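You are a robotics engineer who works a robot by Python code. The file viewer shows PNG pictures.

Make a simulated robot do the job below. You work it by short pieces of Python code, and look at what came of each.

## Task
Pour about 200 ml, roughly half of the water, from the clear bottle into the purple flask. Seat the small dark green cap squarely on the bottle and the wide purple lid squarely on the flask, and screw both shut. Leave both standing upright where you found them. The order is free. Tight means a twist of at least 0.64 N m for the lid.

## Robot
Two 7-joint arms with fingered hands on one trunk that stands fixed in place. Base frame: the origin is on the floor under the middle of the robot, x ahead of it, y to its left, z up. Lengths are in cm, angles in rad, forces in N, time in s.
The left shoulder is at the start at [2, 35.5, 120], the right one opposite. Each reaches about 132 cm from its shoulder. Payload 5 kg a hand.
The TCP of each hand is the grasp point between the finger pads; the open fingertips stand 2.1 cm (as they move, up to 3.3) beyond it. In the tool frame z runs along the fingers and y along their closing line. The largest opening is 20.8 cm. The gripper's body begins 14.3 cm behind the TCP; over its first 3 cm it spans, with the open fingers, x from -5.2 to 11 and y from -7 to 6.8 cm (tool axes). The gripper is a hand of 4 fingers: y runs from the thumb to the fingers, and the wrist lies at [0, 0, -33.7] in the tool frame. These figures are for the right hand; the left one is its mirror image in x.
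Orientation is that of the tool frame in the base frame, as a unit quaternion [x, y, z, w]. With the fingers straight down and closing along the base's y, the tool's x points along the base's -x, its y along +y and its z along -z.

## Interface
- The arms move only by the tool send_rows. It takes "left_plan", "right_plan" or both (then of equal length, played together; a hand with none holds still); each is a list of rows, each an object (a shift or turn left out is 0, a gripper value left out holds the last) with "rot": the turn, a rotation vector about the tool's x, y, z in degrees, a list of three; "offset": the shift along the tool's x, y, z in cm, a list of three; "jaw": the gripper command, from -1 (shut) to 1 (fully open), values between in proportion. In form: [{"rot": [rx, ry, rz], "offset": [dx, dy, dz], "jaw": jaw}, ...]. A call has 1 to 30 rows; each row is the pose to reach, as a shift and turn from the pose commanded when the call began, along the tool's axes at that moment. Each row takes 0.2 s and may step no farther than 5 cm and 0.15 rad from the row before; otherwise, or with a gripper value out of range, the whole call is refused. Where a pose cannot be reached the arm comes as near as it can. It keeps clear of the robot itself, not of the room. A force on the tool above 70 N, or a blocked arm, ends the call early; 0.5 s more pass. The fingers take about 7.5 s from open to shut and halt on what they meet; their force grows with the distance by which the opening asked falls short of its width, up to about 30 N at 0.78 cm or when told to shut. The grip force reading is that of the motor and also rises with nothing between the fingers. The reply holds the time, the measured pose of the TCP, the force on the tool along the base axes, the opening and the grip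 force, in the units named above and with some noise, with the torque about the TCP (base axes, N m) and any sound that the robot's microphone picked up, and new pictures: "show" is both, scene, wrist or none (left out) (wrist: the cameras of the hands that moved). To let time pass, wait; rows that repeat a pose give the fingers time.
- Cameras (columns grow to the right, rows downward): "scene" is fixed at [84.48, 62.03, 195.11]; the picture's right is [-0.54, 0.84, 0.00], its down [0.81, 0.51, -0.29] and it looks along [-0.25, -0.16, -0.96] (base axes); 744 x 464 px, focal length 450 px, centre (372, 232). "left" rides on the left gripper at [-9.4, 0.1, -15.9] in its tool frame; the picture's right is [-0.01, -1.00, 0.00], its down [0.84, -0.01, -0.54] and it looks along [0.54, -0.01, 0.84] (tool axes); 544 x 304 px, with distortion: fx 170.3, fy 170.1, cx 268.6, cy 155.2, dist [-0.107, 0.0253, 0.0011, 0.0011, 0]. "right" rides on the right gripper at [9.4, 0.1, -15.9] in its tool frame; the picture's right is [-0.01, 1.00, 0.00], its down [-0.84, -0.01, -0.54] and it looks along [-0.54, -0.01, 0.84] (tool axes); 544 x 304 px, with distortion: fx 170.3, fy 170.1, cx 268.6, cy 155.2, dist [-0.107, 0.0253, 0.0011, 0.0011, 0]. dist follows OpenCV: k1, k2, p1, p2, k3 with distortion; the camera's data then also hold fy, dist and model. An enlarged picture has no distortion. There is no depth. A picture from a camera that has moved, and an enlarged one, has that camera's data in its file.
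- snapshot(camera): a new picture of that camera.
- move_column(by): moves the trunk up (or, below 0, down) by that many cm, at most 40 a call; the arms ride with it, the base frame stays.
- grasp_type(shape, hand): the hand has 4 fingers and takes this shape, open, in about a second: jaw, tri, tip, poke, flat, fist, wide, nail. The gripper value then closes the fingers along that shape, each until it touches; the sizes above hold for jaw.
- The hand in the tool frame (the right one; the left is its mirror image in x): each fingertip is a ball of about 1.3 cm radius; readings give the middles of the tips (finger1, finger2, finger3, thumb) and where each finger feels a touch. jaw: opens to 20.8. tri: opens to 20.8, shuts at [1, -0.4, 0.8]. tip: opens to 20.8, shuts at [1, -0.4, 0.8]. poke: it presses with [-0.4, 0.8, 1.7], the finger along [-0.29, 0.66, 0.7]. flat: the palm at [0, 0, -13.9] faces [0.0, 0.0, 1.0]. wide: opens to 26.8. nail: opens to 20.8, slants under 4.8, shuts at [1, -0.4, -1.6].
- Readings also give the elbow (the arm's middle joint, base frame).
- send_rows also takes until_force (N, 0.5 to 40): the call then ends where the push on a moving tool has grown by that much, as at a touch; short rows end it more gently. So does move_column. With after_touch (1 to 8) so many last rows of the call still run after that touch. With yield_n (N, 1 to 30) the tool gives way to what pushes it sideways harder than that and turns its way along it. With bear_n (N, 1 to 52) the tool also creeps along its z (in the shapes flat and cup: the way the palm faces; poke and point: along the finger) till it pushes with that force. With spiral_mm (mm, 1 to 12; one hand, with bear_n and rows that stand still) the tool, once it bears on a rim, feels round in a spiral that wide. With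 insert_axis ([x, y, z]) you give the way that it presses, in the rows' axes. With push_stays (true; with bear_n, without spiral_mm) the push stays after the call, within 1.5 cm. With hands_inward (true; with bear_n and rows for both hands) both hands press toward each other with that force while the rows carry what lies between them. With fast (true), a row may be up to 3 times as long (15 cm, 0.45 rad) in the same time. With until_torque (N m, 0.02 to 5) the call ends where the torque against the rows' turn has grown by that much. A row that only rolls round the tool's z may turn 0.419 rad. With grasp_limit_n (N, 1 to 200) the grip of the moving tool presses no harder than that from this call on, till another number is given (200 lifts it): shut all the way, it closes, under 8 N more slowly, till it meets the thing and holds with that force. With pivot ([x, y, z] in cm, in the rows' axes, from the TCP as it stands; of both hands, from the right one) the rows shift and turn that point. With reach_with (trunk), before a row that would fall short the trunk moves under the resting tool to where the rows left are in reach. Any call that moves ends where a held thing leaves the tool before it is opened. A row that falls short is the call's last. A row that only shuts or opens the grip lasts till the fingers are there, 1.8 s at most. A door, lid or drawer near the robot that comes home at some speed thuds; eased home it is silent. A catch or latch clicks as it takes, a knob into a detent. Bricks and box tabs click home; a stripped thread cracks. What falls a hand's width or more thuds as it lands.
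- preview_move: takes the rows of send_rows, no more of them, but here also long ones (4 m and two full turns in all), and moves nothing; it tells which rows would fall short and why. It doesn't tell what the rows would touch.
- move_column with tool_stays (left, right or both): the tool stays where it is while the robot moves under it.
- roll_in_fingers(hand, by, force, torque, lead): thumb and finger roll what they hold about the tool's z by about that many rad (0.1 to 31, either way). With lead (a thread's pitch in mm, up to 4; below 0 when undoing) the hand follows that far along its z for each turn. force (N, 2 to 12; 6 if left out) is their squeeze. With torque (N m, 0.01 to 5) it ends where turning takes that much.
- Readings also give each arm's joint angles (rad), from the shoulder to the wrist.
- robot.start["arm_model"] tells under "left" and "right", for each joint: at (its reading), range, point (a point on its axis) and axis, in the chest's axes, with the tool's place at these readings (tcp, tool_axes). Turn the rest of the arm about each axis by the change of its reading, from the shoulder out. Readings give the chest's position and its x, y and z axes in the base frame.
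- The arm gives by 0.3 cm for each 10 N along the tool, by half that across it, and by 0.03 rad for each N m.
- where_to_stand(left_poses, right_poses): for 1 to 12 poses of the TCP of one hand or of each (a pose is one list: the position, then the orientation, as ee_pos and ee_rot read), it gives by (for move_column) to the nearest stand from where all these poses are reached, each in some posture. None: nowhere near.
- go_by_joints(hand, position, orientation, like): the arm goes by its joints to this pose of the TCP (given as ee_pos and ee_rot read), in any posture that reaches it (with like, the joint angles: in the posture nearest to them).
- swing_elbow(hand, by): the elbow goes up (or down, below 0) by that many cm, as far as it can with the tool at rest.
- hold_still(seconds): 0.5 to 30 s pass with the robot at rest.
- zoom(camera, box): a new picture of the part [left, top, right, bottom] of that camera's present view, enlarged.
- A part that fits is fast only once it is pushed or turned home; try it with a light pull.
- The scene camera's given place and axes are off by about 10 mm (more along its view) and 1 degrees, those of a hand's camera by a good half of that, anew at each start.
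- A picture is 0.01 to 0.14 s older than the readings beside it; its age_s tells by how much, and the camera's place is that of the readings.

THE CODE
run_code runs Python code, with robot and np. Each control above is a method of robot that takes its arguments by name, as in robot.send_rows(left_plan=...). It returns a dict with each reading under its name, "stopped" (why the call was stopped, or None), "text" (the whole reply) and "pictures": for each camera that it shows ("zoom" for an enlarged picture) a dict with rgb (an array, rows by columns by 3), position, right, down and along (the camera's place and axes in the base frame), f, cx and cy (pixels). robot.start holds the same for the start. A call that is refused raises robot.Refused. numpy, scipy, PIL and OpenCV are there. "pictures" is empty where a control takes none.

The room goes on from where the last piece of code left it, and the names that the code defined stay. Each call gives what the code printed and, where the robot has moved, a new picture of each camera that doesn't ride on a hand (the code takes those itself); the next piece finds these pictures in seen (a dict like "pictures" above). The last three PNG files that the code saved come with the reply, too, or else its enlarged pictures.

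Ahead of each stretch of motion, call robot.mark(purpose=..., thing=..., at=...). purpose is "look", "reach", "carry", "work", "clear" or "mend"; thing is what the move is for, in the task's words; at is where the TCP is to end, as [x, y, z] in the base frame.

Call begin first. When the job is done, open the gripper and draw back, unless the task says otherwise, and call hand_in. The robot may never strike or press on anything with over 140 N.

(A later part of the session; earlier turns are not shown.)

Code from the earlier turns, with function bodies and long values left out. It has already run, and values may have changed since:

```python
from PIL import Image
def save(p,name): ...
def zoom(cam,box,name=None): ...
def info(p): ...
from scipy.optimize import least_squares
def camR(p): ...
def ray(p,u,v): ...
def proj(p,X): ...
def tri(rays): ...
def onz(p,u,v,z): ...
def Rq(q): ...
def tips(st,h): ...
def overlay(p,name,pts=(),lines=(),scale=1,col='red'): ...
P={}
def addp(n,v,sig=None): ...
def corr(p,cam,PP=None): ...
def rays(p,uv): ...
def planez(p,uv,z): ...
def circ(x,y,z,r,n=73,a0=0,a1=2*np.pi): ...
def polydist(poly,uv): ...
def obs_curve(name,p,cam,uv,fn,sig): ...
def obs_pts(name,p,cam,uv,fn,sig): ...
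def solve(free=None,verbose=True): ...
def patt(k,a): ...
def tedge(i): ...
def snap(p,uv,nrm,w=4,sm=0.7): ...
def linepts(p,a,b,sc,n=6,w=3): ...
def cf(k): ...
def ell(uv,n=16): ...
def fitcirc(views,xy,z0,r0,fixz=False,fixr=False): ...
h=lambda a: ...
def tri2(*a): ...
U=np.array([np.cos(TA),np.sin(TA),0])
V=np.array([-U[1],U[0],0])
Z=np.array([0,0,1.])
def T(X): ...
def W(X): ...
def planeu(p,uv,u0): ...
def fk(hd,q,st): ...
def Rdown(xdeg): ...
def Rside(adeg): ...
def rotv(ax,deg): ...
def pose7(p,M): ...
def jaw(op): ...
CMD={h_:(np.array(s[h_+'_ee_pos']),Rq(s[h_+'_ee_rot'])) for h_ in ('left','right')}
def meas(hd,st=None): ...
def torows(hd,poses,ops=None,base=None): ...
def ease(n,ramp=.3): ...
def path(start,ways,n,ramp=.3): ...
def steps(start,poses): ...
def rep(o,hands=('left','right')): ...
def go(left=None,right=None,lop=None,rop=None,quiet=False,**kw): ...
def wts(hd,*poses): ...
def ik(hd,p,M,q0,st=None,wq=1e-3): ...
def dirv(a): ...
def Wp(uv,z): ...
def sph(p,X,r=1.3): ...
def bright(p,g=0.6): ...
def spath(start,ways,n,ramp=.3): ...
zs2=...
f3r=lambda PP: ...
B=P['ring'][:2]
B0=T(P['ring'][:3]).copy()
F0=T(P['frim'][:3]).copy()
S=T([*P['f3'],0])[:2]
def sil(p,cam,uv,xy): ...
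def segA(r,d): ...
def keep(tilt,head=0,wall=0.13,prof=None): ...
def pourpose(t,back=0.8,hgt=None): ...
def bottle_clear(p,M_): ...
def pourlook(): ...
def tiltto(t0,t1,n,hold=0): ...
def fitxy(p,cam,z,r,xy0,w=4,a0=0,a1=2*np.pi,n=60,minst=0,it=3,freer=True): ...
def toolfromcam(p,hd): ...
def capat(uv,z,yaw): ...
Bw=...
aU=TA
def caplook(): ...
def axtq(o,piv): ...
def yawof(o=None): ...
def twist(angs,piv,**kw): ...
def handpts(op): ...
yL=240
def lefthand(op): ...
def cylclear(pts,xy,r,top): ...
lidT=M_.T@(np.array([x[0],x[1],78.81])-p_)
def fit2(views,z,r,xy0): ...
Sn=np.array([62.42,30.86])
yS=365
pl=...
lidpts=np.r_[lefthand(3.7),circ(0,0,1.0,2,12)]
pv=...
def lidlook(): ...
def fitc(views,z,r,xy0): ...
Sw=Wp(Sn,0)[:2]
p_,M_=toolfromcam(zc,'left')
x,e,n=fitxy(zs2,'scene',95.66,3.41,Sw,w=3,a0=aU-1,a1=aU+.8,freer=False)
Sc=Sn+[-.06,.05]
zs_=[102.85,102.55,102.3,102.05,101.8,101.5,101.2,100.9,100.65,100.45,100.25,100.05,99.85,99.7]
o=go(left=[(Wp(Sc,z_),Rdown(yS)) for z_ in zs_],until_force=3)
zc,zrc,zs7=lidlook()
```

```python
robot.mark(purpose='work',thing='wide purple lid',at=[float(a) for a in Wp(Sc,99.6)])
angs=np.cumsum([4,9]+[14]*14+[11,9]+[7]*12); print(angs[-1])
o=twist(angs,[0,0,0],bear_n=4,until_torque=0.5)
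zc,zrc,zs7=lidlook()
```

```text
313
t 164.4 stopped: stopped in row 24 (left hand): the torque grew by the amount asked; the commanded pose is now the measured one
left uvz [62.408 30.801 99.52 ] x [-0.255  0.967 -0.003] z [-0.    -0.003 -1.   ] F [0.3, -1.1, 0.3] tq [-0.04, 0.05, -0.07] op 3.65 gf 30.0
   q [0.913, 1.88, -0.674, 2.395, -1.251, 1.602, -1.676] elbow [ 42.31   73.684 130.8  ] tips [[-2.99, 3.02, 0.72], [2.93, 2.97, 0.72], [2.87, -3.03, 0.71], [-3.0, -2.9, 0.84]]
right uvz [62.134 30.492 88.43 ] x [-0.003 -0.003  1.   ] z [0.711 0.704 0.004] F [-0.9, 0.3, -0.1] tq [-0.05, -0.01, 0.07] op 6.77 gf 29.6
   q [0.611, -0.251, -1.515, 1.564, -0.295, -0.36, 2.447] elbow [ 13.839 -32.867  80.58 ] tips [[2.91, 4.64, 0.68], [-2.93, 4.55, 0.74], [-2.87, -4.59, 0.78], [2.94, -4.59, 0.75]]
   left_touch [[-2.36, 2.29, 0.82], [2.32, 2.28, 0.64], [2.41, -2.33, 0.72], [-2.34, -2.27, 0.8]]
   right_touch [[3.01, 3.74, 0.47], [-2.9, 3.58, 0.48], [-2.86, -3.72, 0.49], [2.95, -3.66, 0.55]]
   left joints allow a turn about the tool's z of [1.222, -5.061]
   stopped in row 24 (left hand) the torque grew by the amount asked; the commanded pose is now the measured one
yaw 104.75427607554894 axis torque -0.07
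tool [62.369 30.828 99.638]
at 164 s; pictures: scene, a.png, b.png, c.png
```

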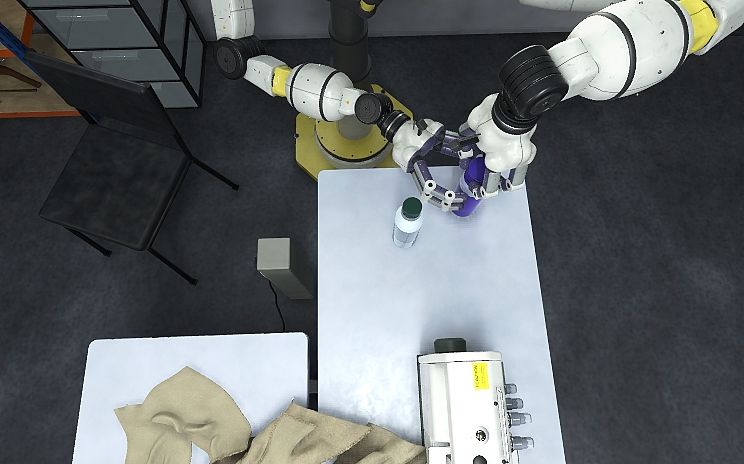

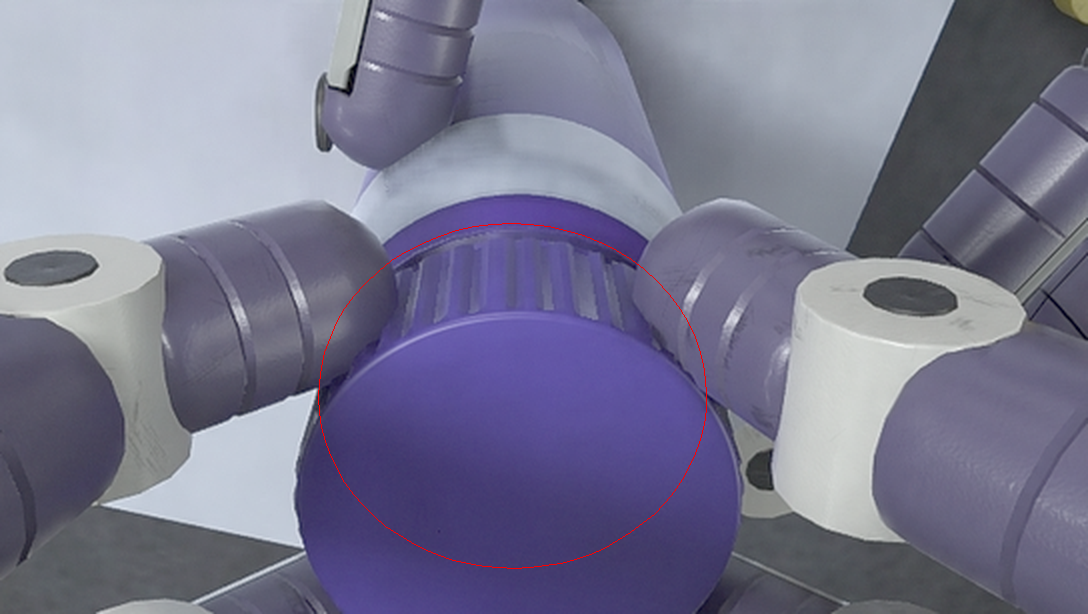

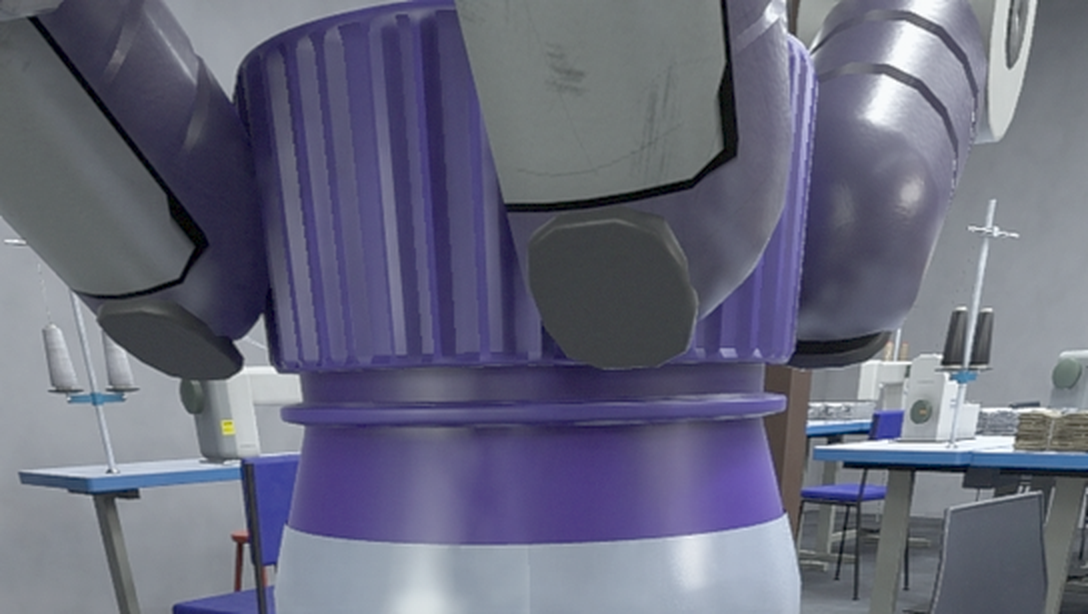

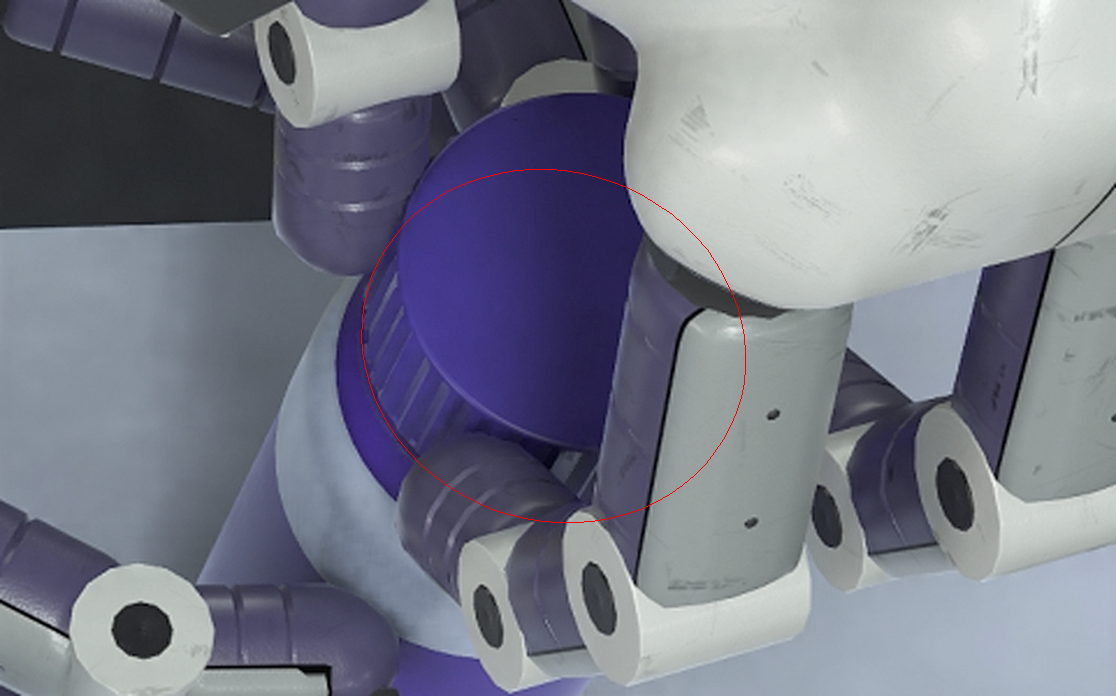

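```python
o=twist(np.arange(1,9)*1.1,[0,0,0],bear_n=4,until_torque=0.95)
zc,zrc,zs7=lidlook()
```

```text
t 167.8 stopped: stopped in row 8 (left hand): the torque grew by the amount asked; the commanded pose is now the measured one
left uvz [62.533 30.861 99.57 ] x [-0.165  0.986 -0.006] z [ 0.003 -0.005 -1.   ] F [1.6, -1.0, -0.3] tq [0.01, 0.04, 0.4] op 3.66 gf 29.4
   q [0.918, 1.878, -0.679, 2.396, -1.255, 1.604, -1.765] elbow [ 42.527  73.487 130.67 ] tips [[-2.99, 3.02, 0.72], [2.92, 2.87, 0.65], [2.87, -3.03, 0.71], [-2.96, -2.75, 0.81]]
right uvz [62.128 30.447 88.54 ] x [-0.006 -0.002  1.   ] z [0.736 0.677 0.005] F [-2.0, 0.8, 0.4] tq [0.0, -0.02, -0.39] op 6.77 gf 30.2
   q [0.571, -0.26, -1.503, 1.569, -0.335, -0.394, 2.435] elbow [ 12.592 -31.451  79.74 ] tips [[2.95, 4.46, 0.66], [-2.93, 4.55, 0.74], [-2.87, -4.59, 0.78], [2.94, -4.59, 0.75]]
   left_touch [[-2.45, 2.22, 0.76], [2.27, 2.25, 0.7], [2.45, -2.29, 0.69], [-2.4, -2.25, 0.76]]
   right_touch [[2.98, 3.53, 0.39], [-2.92, 3.6, 0.52], [-2.84, -3.69, 0.51], [2.97, -3.72, 0.61]]
   left joints allow a turn about the tool's z of [1.222, -5.236]
   stopped in row 8 (left hand) the torque grew by the amount asked; the commanded pose is now the measured one
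yaw 99.49743073084257 axis torque 0.4
tool [62.53  30.828 99.64 ]
at 168 s; pictures: scene, a.png, b.png, c.png
```

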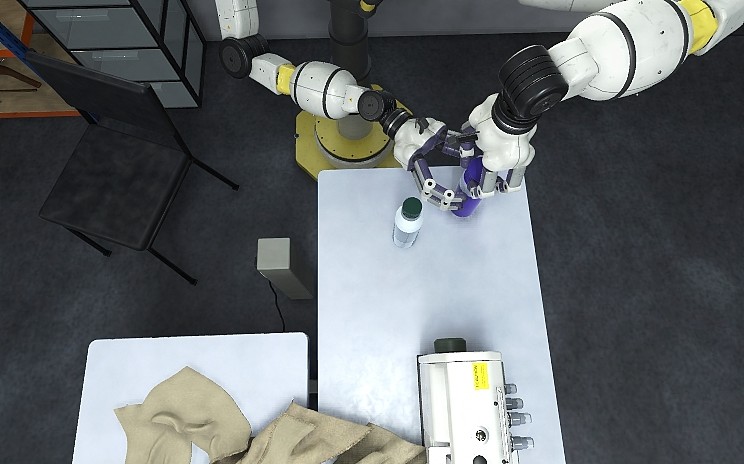

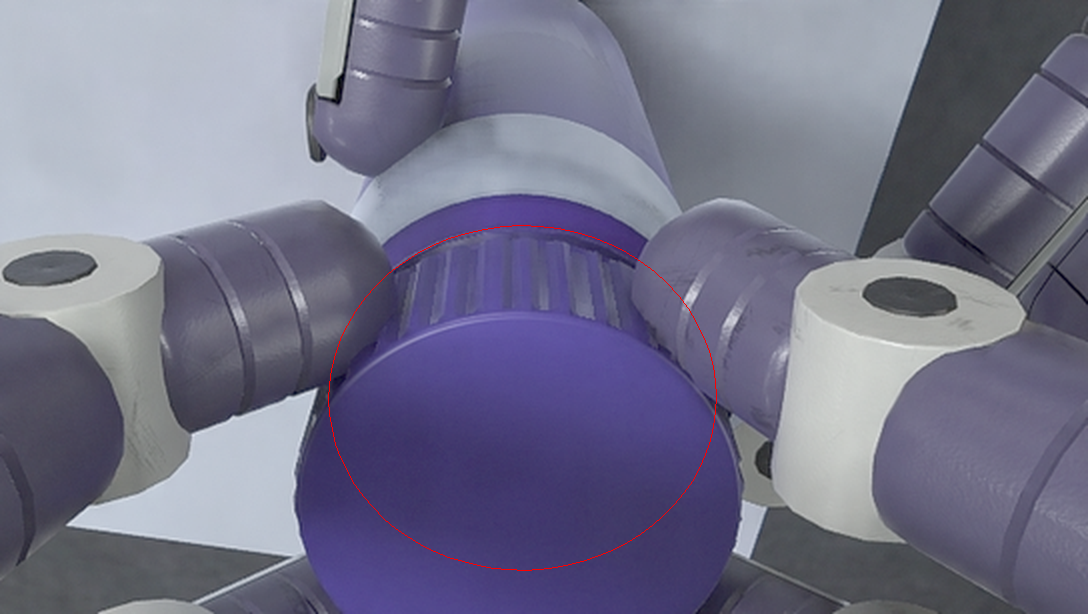

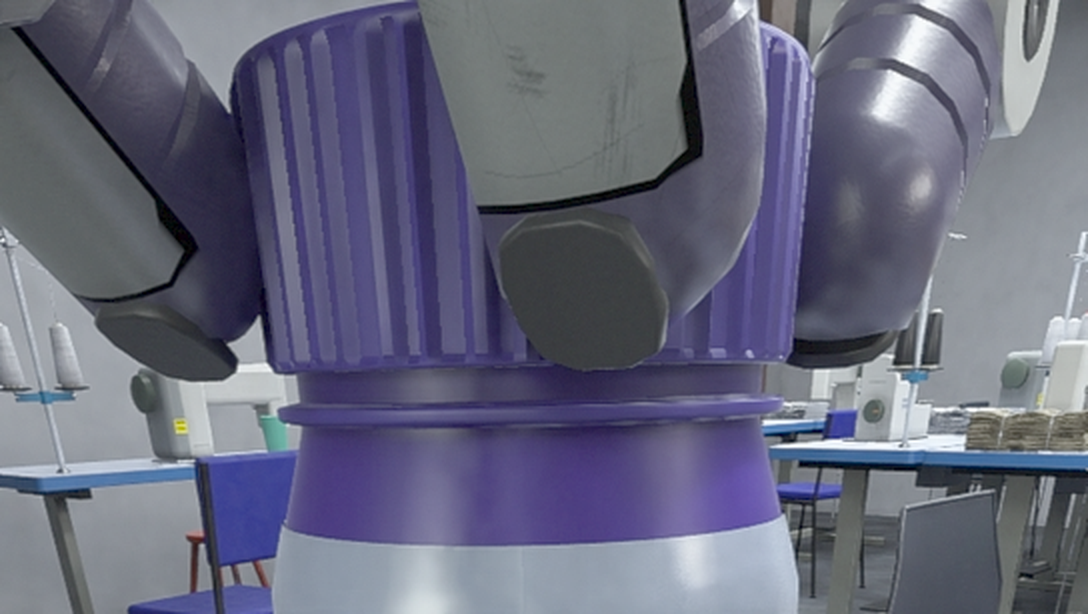

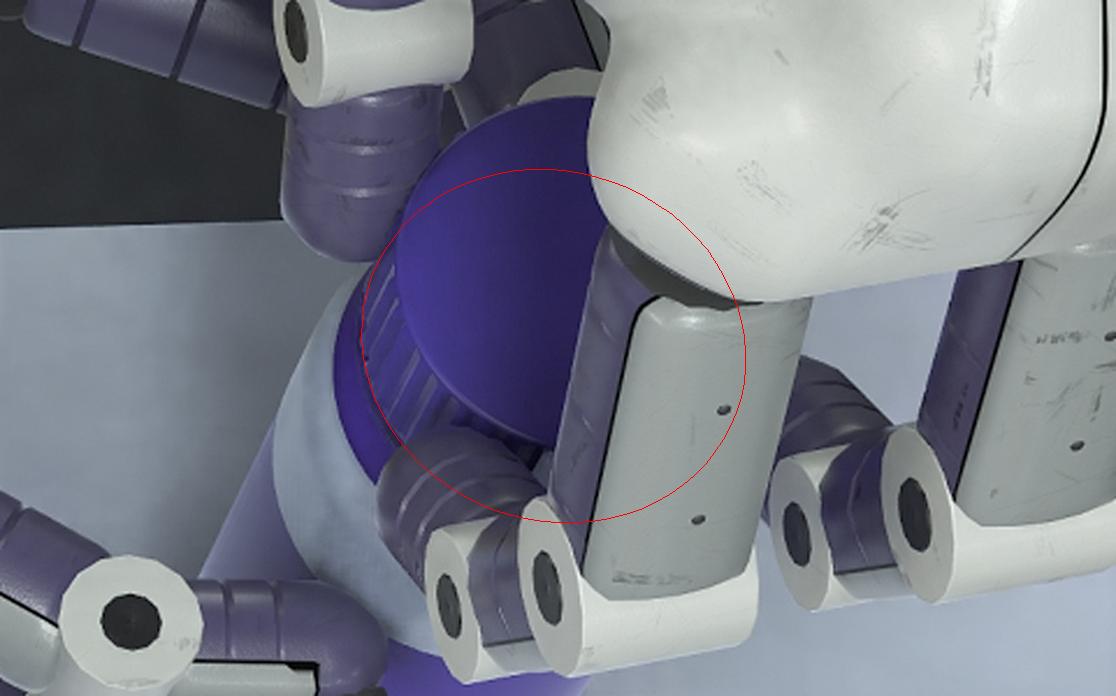

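```python
CMD['right']=meas('right'); pR=CMD['right'][0]
back=(pR-16*W([*dirv(43),0])+[0,0,2],Rside(43))
robot.mark(purpose='clear',thing='purple flask',at=[float(a) for a in back[0]])
o=go(right=[CMD['right']],rop=10.0)
CMD['right']=meas('right')
pl=path(CMD['right'],[back],10)
pv=robot.preview_move(right_plan=torows('right',pl))['text']; print(pv)
if o['right_opening']>9.5 and pv.startswith('every'):
    o=go(right=pl,show='wrist'); rep(o,['left'])
    overlay(o['pictures']['right'],'b.png',scale=2)
    zlid1=zoom('left',[195,85,345,170])
    a=zoom('right',[215,25,420,140]); overlay(a,'c.png',scale=2)
Fe=np.array([108.93,10.85]); CMD['left']=meas('left'); pL=CMD['left'][0]
ways=[(W([75,30.5,103]),Rdown(97)),(W([87,22,103]),Rdown(95)),(W([96,10.5,103]),Rdown(93)),(W([104.5,8.6,102.3]),Rdown(92)),(Wp(Fe-[0,.9],100.8),Rdown(92))]
print(robot.preview_move(left_plan=torows('left',ways+[(Wp(Fe,99.3),Rdown(92)),(Wp(Fe,110),Rdown(92))]))['text'])
```

```text
t 169.3 stopped: None
right uvz [62.103 30.464 88.54 ] x [-0.003 -0.     1.   ] z [0.726 0.688 0.002] F [-1.0, 0.1, -0.1] tq [0.0, 0.0, 0.02] op 10.06 gf 0.1
   q [0.585, -0.257, -1.506, 1.567, -0.321, -0.384, 2.438] elbow [ 13.306 -31.736  79.77 ] tips [[2.98, 6.32, 0.78], [-2.93, 6.35, 0.9], [-2.89, -6.33, 0.8], [3.01, -6.34, 0.84]]
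   left_mean force [0.19, -0.13, 0.73]
   left_touch [[-2.38, 2.29, 0.79], [2.32, 2.28, 0.77], [2.45, -2.28, 0.67], [-2.26, -2.17, 0.76]]
   right_mean force [-0.26, -0.16, -0.39]
   right joints allow a turn about the tool's z of [1.571, -1.745]
every row is in reach
right fingertips at the last pose, as now bent (base frame): [[36.8, 44.1, 93.4], [36.9, 44.2, 87.6], [24.6, 46.9, 87.6], [24.6, 46.9, 93.5]]
t 171.8 stopped: None
right uvz [50.429 19.461 90.55 ] x [0. 0. 1.] z [ 0.733  0.68  -0.   ] F [1.0, 0.0, -0.7] tq [0.02, -0.03, -0.01] op 10.06 gf 0.0
   q [0.572, 0.024, -1.534, 1.991, -0.293, -0.538, 2.402] elbow [  5.463 -44.244  77.28 ] tips [[2.98, 6.32, 0.78], [-2.93, 6.35, 0.9], [-2.89, -6.33, 0.8], [2.97, -6.36, 0.93]]
   left_touch [[-2.35, 2.31, 0.79], [2.36, 2.27, 0.9], [2.45, -2.28, 0.73], [-2.31, -2.12, 0.76]]
   right joints allow a turn about the tool's z of [1.92, -2.793]
t 171.8 stopped: None
left uvz [62.492 30.889 99.59 ] x [-0.152  0.988 -0.004] z [ 0.002 -0.003 -1.   ] F [0.4, -1.1, 1.5] tq [-0.03, 0.01, 0.0] op 3.69 gf 20.7
   q [0.92, 1.878, -0.679, 2.396, -1.255, 1.604, -1.777] elbow [ 42.419  73.718 130.36 ] tips [[-2.99, 3.02, 0.72], [2.85, 2.97, 0.7], [2.86, -3.01, 0.64], [-3.03, -2.84, 0.77]]
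   left_touch [[-2.35, 2.31, 0.79], [2.36, 2.27, 0.9], [2.45, -2.28, 0.73], [-2.31, -2.12, 0.76]]
   right joints allow a turn about the tool's z of [1.92, -2.793]
every row is in reach
left fingertips at the last pose, as now bent (base frame): [[87.8, 70.1, 109.2], [84.3, 74.8, 109.2], [79.4, 71.1, 109.3], [83.1, 66.5, 109.2]]
at 172 s; pictures: scene, b.png, c.png
```

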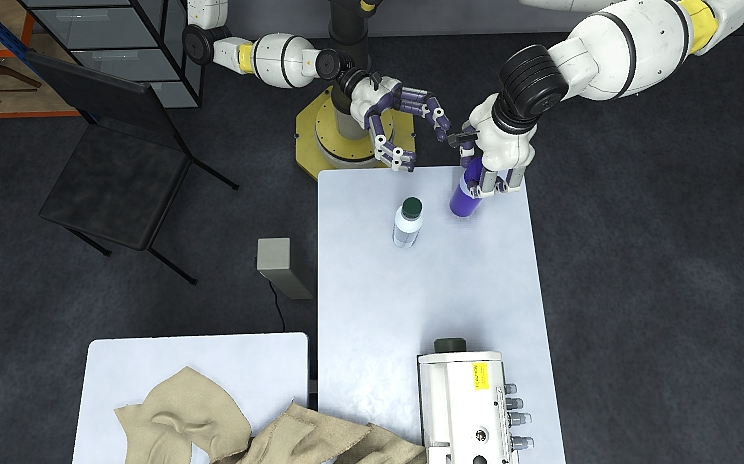

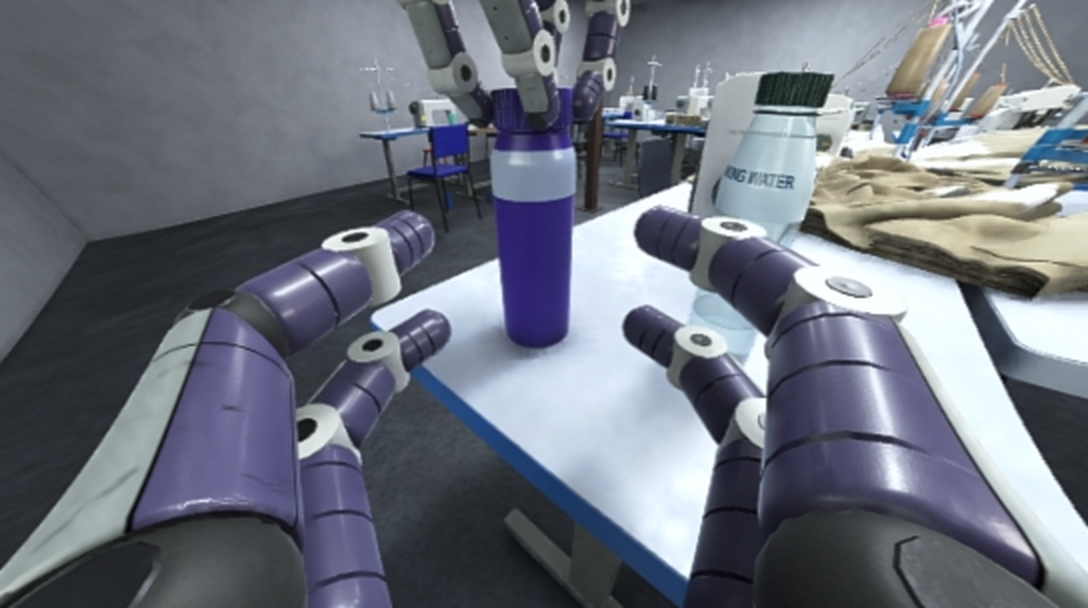

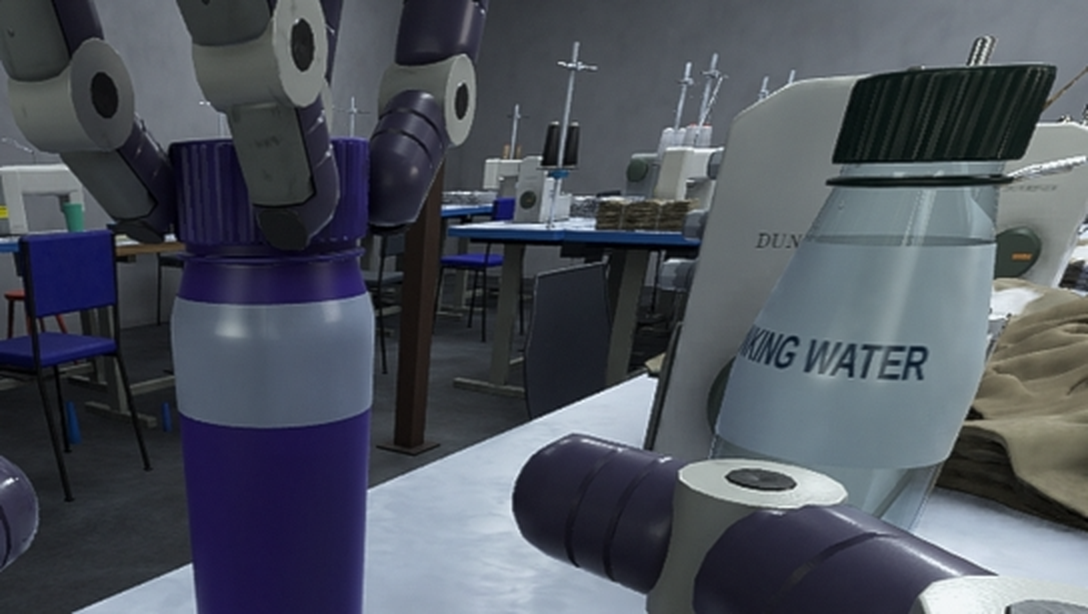

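```python
robot.mark(purpose='carry',thing='purple flask',at=[float(a) for a in Wp(Fe,99.6)])
pl=path(CMD['left'],[(pL+[0,0,1.0],Rdown(98.5))],4)
o=go(left=pl+[pl[-1]]*7)
zlid2=zoom('left',[195,85,345,170])
Image.fromarray(np.vstack([bright(zlid1)['rgb'],bright(zlid2)['rgb']]).astype(np.uint8)).resize((816,921)).save('a.png')
a=zoom('right',[150,35,400,185]); overlay(a,'c.png',scale=2)
```

```text
t 174.5 stopped: None
left uvz [ 62.425  30.826 100.46 ] x [-0.152  0.988 -0.005] z [ 0.005 -0.004 -1.   ] F [0.5, -0.5, -4.5] tq [-0.03, 0.0, -0.01] op 3.67 gf 29.7
   q [0.923, 1.874, -0.66, 2.391, -1.241, 1.623, -1.775] elbow [ 42.391  73.677 130.32 ] tips [[-2.9, 2.99, 0.7], [2.91, 2.87, 0.69], [2.91, -3.01, 0.66], [-3.03, -2.84, 0.77]]
   left_mean force [0.1, 0.1, -3.92]
   left_touch [[-2.41, 2.26, 0.66], [2.37, 2.24, 0.84], [2.36, -2.32, 0.71], [-2.34, -2.18, 0.8]]
   right_mean force [-0.06, 0.17, -0.16]
   left joints allow a turn about the tool's z of [1.222, -5.236]
at 174 s; pictures: scene, a.png, c.png
```

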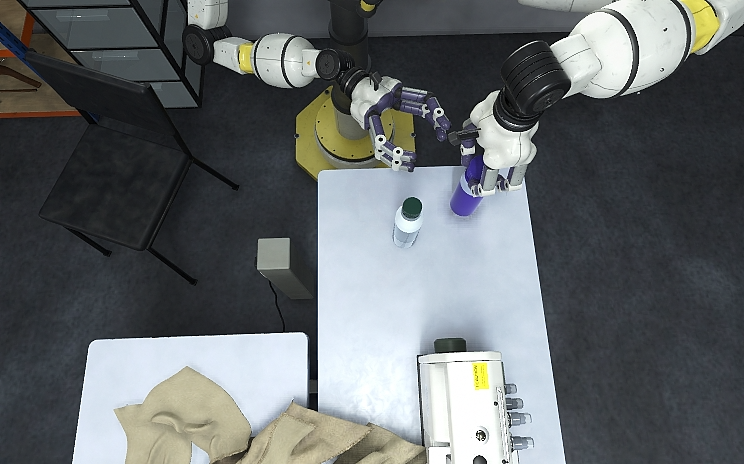

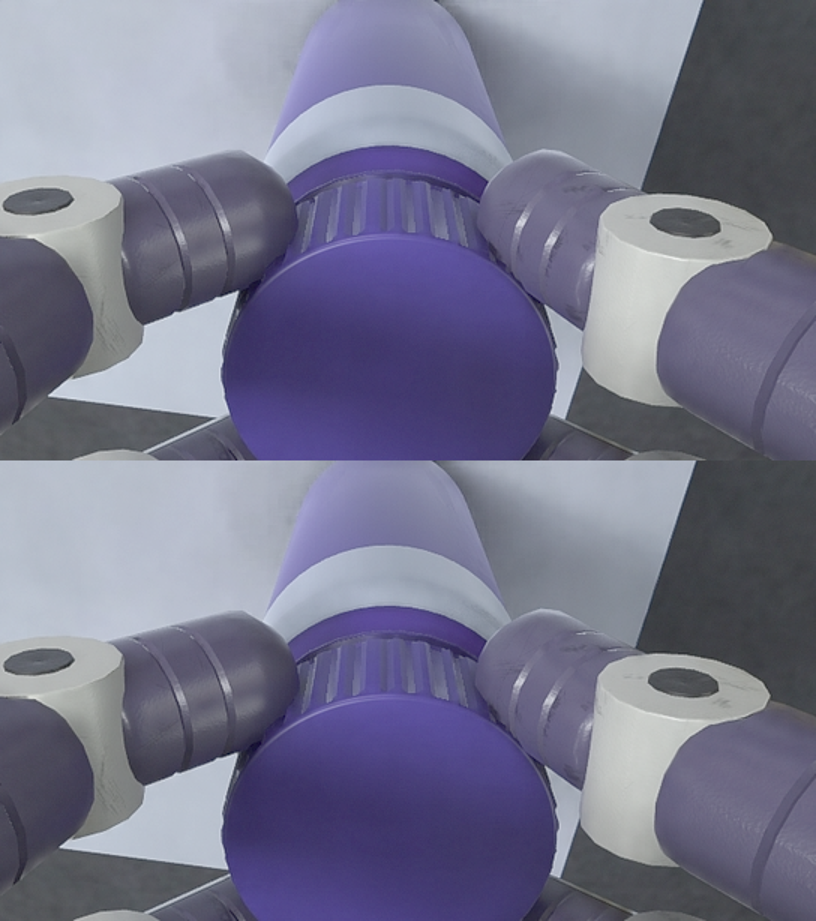

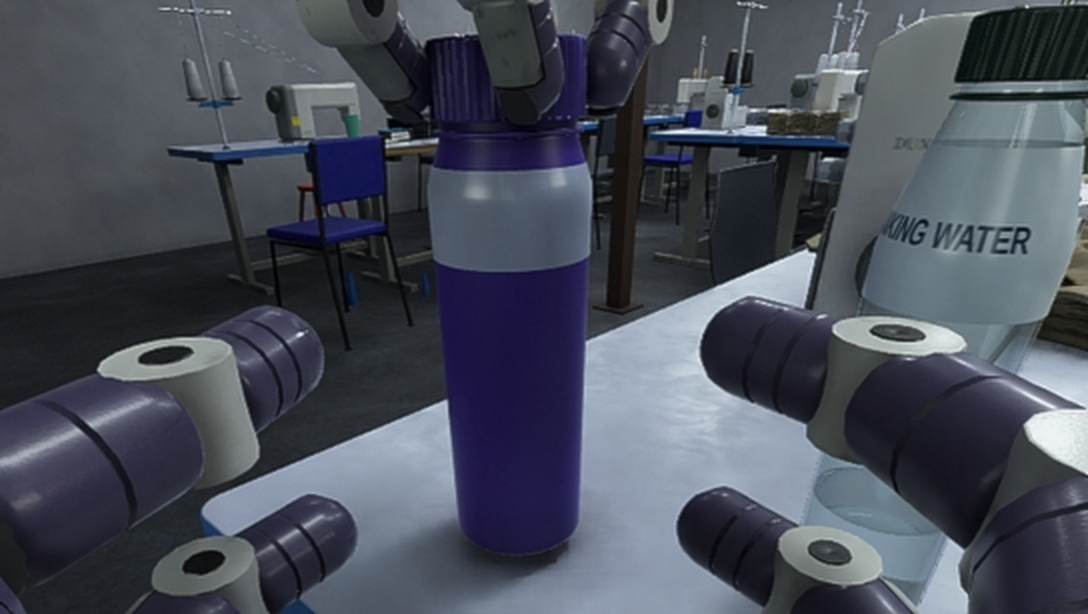

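```python
CMD['left']=(W([62.45,30.85,100.5]),rotv(np.cross(-Z,W([.003,-.003,0])),0.24)@Rdown(98.7))
ways=[(W([75,30.5,102.3]),Rdown(97)),(W([87,22,102.3]),Rdown(95)),(W([96,10.5,102.2]),Rdown(93)),(W([104.5,8.6,101.6]),Rdown(92)),(Wp(Fe-[0,.9],100.5),Rdown(92))]
pl=path(CMD['left'],ways,27); print(steps(CMD['left'],pl))
o=go(left=pl,show='wrist')
Lw=o['pictures']['left']; overlay(bright(corr(Lw,'left'),.8),'a.png',lines=[circ(*P['frim'][:2],76,3.68)],scale=2)
a=zoom('scene',[346,340,470,417]); overlay(corr(a,'scene'),'b.png',lines=[circ(*P['frim'][:2],76,3.68)],scale=1.5)
```

```text
(np.float64(2.88), 0.007)
t 180.4 stopped: None
left uvz [108.878   9.752 100.4  ] x [-0.035  0.999  0.004] z [-0.002  0.004 -1.   ] F [0.2, -0.5, -4.7] tq [0.07, 0.01, 0.03] op 3.69 gf 30.6
   q [1.625, 0.846, -1.333, 0.974, -1.7, 1.822, -2.389] elbow [ 71.976  37.185 123.12 ] tips [[-2.9, 2.99, 0.7], [2.99, 3.02, 0.73], [2.91, -3.01, 0.66], [-3.03, -2.84, 0.77]]
   left_touch [[-2.36, 2.27, 0.71], [2.34, 2.27, 0.74], [2.5, -2.24, 0.74], [-2.34, -2.18, 0.8]]
   left joints allow a turn about the tool's z of [0.524, -5.411]
at 181 s; pictures: scene, a.png, b.png
```

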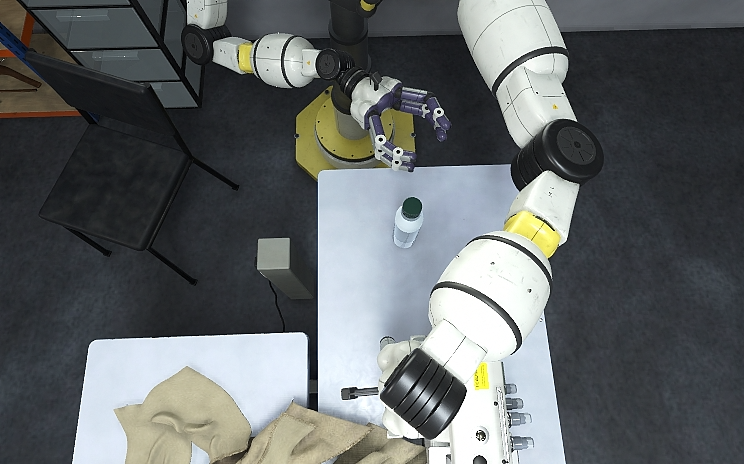

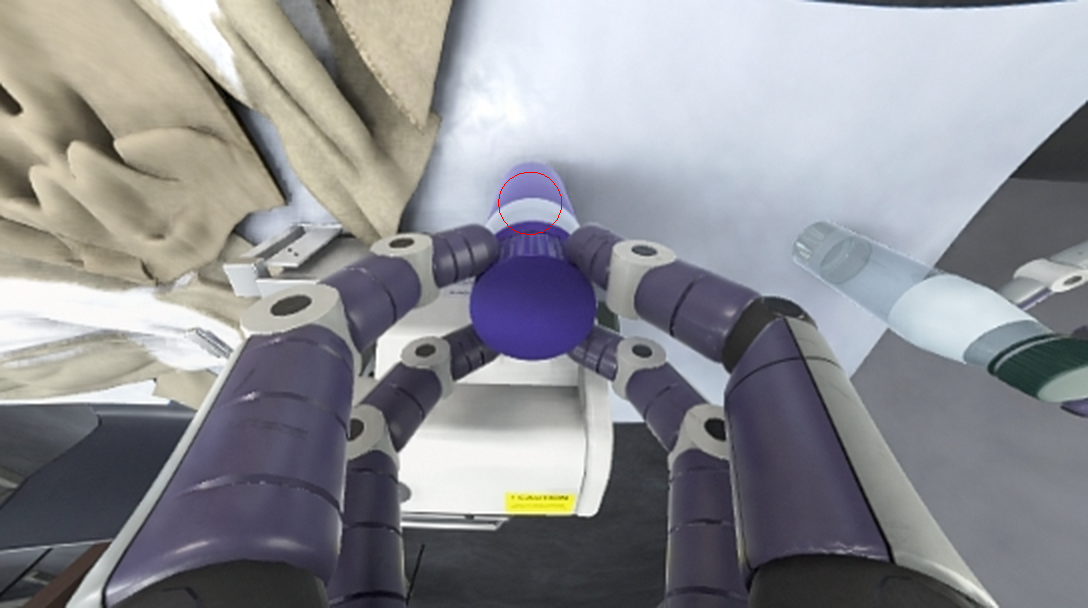

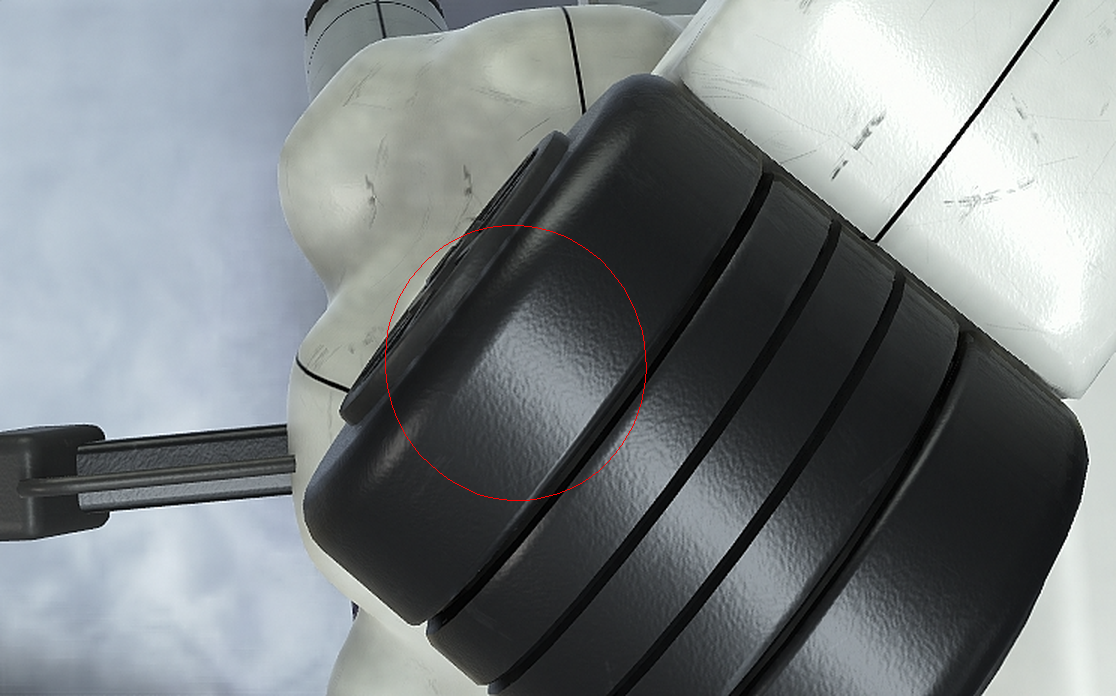

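```python
CMD['left']=(W([108.89,9.82,100.43]),Rdown(92))
pl=[(W([108.93,v_,z_]),Rdown(92)) for v_,z_ in ((10.05,100.35),(10.45,100.2),(10.75,100.05),(10.87,99.9),(10.87,99.75),(10.87,99.62),(10.87,99.5),(10.87,99.38),(10.87,99.26))]
o=go(left=pl,until_force=4.5,show='wrist')
Lw=o['pictures']['left']; a=zoom('left',[195,65,345,150]); overlay(bright(corr(a,'left'),.8),'a.png',lines=[circ(*P['frim'][:2],*P['fbot'])],scale=2)
a=zoom('right',[380,20,480,125]); overlay(corr(a,'right'),'b.png',lines=[circ(*P['frim'][:2],*P['fbot'])],scale=2)
```

```text
t 183.1 stopped: stopped in row 9 (left hand): the force on the tool changed by as much as was asked; the commanded pose now lies on the row's line, as far along as the tool got
left uvz [109.014  10.993  99.66 ] x [-0.035  0.999  0.004] z [ 0.003  0.004 -1.   ] F [1.5, 0.5, -1.9] tq [-0.01, -0.04, -0.01] op 3.69 gf 30.1
   q [1.613, 0.867, -1.333, 0.991, -1.702, 1.81, -2.393] elbow [ 71.845  38.125 122.53 ] tips [[-2.9, 2.99, 0.7], [2.99, 3.02, 0.73], [2.91, -3.01, 0.66], [-3.03, -2.84, 0.77]]
   left_touch [[-2.4, 2.3, 0.76], [2.27, 2.3, 0.71], [2.37, -2.26, 0.63], [-2.3, -2.25, 0.76]]
   left joints allow a turn about the tool's z of [0.524, -5.411]
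   stopped in row 9 (left hand) the force on the tool changed by as much as was asked; the commanded pose now lies on the row's line, as far along as the tool got
at 183 s; pictures: scene, a.png, b.png
```

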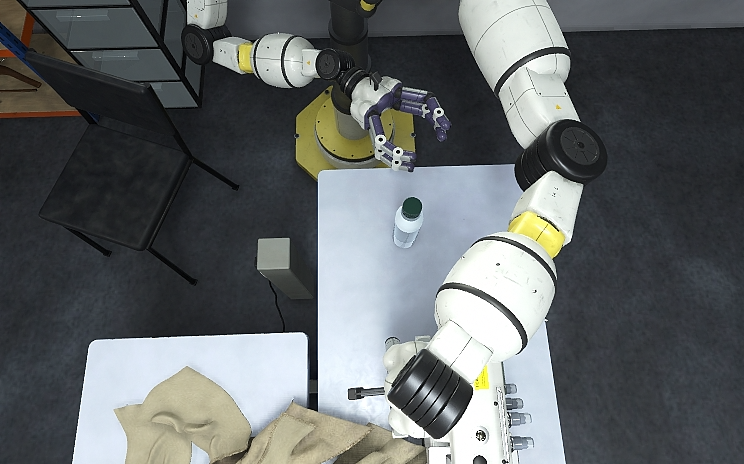

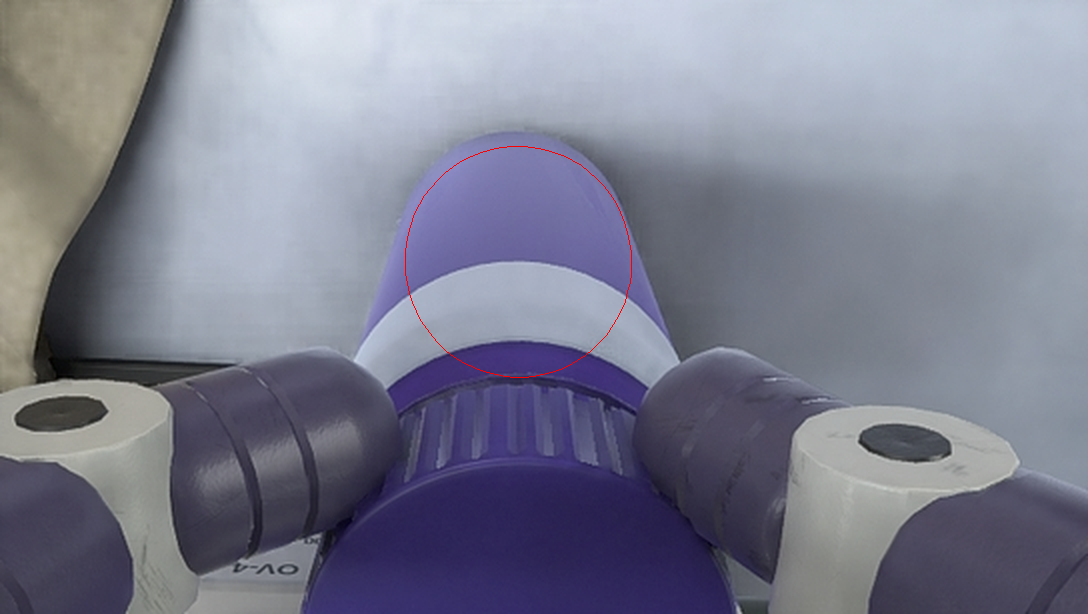

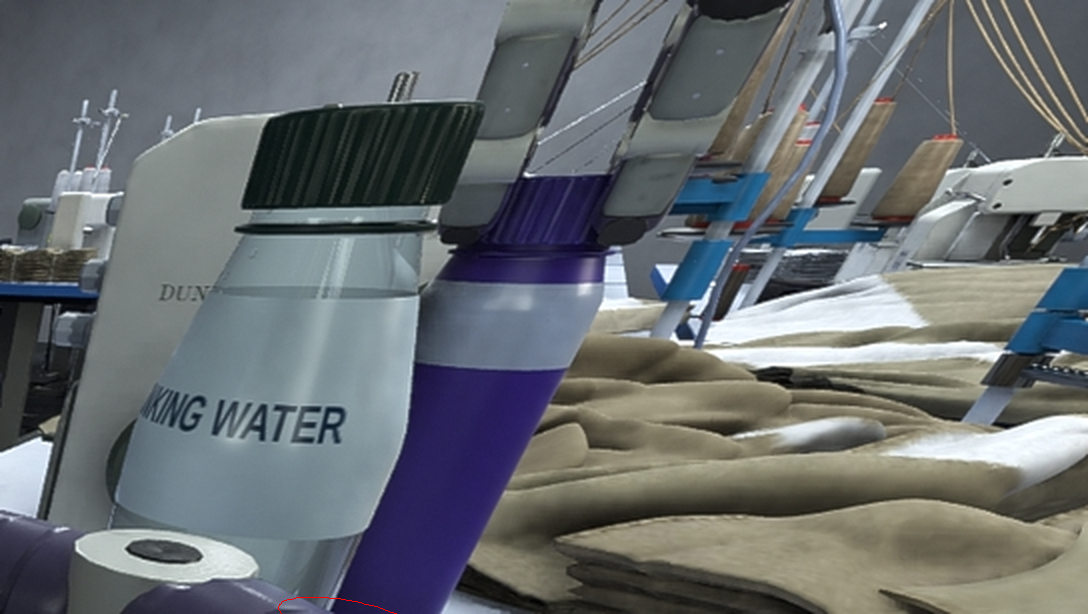

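```python
end=W([82,28,120])
robot.mark(purpose='clear',thing='purple flask',at=[float(a) for a in end])
o=go(left=[CMD['left']],lop=6.2)
pL,ML=CMD['left']
pl=path(CMD['left'],[(pL+[0,0,6],Rdown(92)),(pL+W([-2.5,0.3,12.5]),Rdown(92)),(end,Rdown(100))],20); print(steps(CMD['left'],pl))
ops=[6.2 if p[2]<108 else 11 for p,_ in pl]
pv=robot.preview_move(left_plan=torows('left',pl))['text']; print(pv)
if o['left_opening']>5.8 and pv.startswith('every'):
    o=go(left=pl,lop=ops)
    a=zoom('scene',[346,343,470,420]); overlay(corr(a,'scene'),'a.png',lines=[circ(*P['frim'][:2],100.0,3.3),circ(*P['frim'][:2],*P['fbot'])],scale=1.5)
    x,e,n=fitxy(a,'scene',100.0,3.3,Wp([108.95,10.95],0)[:2],w=6); print('lid',T([x[0],x[1],0]),x[2],'was',F0)
    b=zoom('scene',[360,160,530,266]); overlay(corr(b,'scene'),'b.png',lines=[circ(*B,76.4,3.3)],scale=1.5)
    x,e,n=fitxy(b,'scene',101.1,2.17,B,w=6); print('cap',T([x[0],x[1],0]),x[2],'was',B0)
    c=zoom('right',[345,25,470,95]); overlay(bright(c,.8),'c.png',scale=2)
```

```text
t 184.4 stopped: None
left uvz [109.009  10.985  99.66 ] x [-0.035  0.999  0.003] z [ 0.001  0.003 -1.   ] F [0.5, -0.3, -0.8] tq [-0.02, 0.02, 0.02] op 6.44 gf 0.1
   q [1.613, 0.867, -1.333, 0.99, -1.702, 1.81, -2.395] elbow [ 71.868  37.841 122.67 ] tips [[-2.92, 4.5, 0.73], [2.9, 4.55, 0.71], [2.94, -4.41, 0.74], [-2.85, -4.36, 0.87]]
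   left_mean force [-0.09, 0.39, 0.18]
   right_mean force [0.24, -0.05, -0.02]
   left joints allow a turn about the tool's z of [0.524, -5.411]
(np.float64(3.31), 0.018)
every row is in reach
left fingertips at the last pose, as now bent (base frame): [[57.0, 70.6, 119.2], [53.0, 74.8, 119.2], [46.6, 68.6, 119.2], [50.7, 64.4, 119.2]]
t 188.9 stopped: None
left uvz [ 81.971  27.999 119.94 ] x [-0.169  0.986 -0.008] z [-0.002 -0.008 -1.   ] F [-0.4, 0.0, -0.6] tq [-0.02, 0.06, -0.02] op 10.9 gf 0.1
   q [2.569, 1.321, -2.056, 1.742, -1.248, 2.007, -1.937] elbow [ 57.624  62.42  132.68 ] tips [[-2.89, 6.65, 0.78], [2.96, 6.74, 0.84], [2.92, -6.77, 0.77], [-2.9, -6.75, 0.74]]
   left joints allow a turn about the tool's z of [1.047, -4.887]
lid [109.153  10.83    0.   ] 3.3279500984900756 was [108.933  11.402  99.85 ]
cap [71.283 13.807  0.   ] 2.1855153663380937 was [70.927 13.95  98.802]
at 189 s; pictures: scene, a.png, b.png, c.png
```

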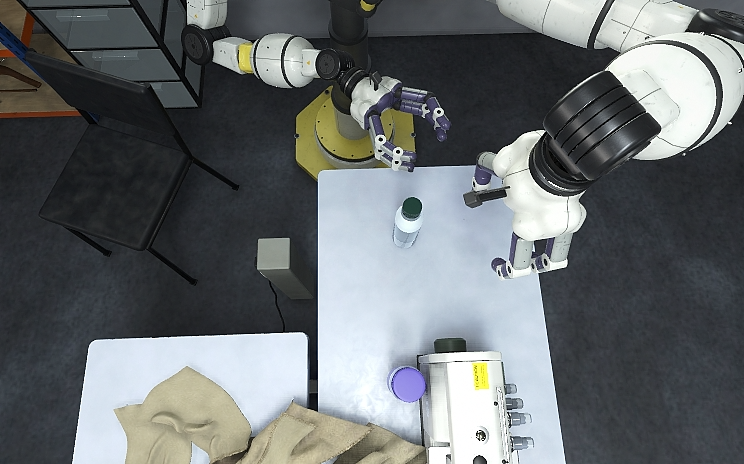

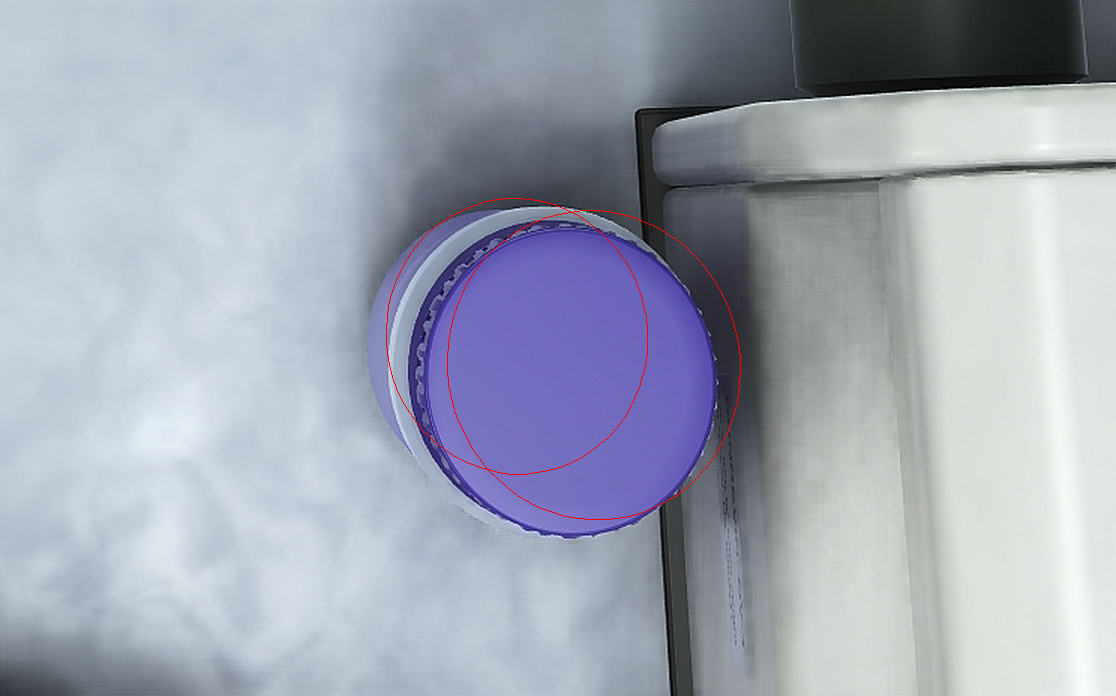

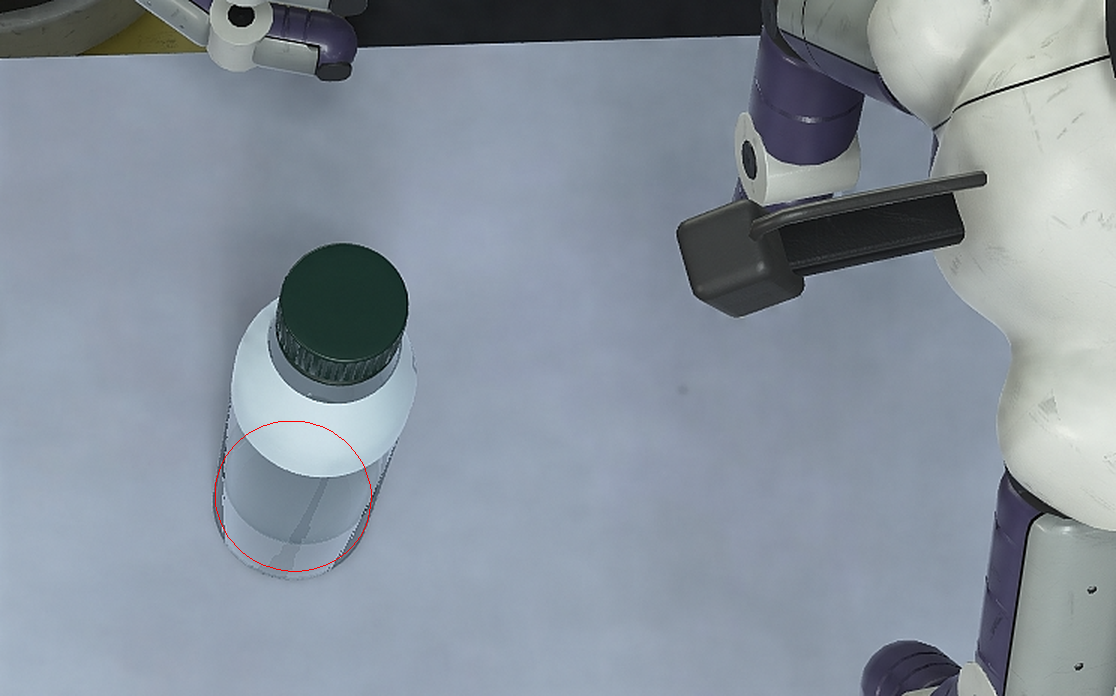

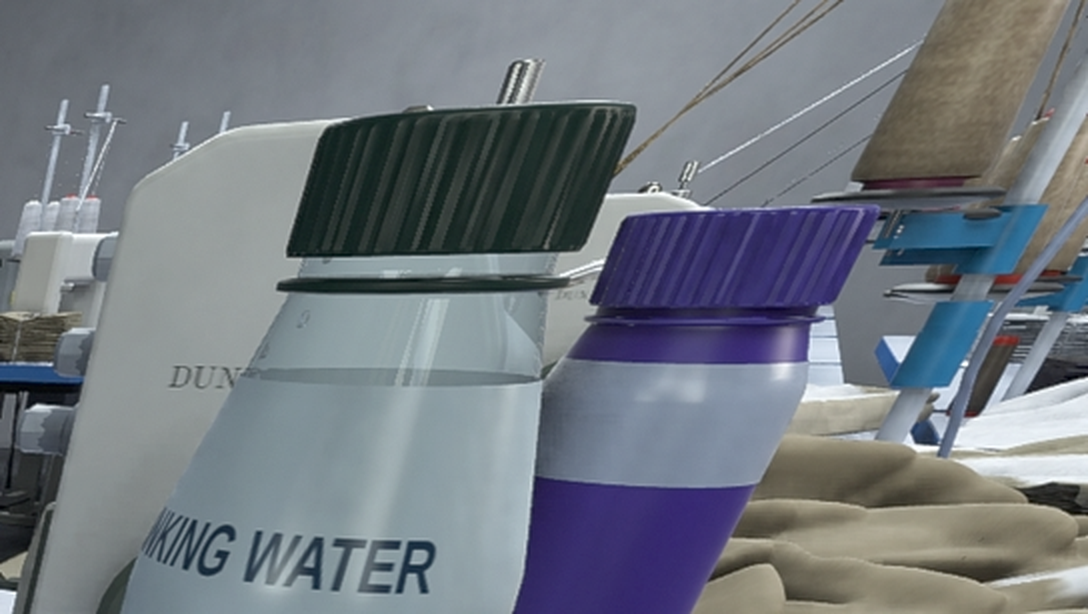

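Request:
hand_in()

```text
Handed in.
```

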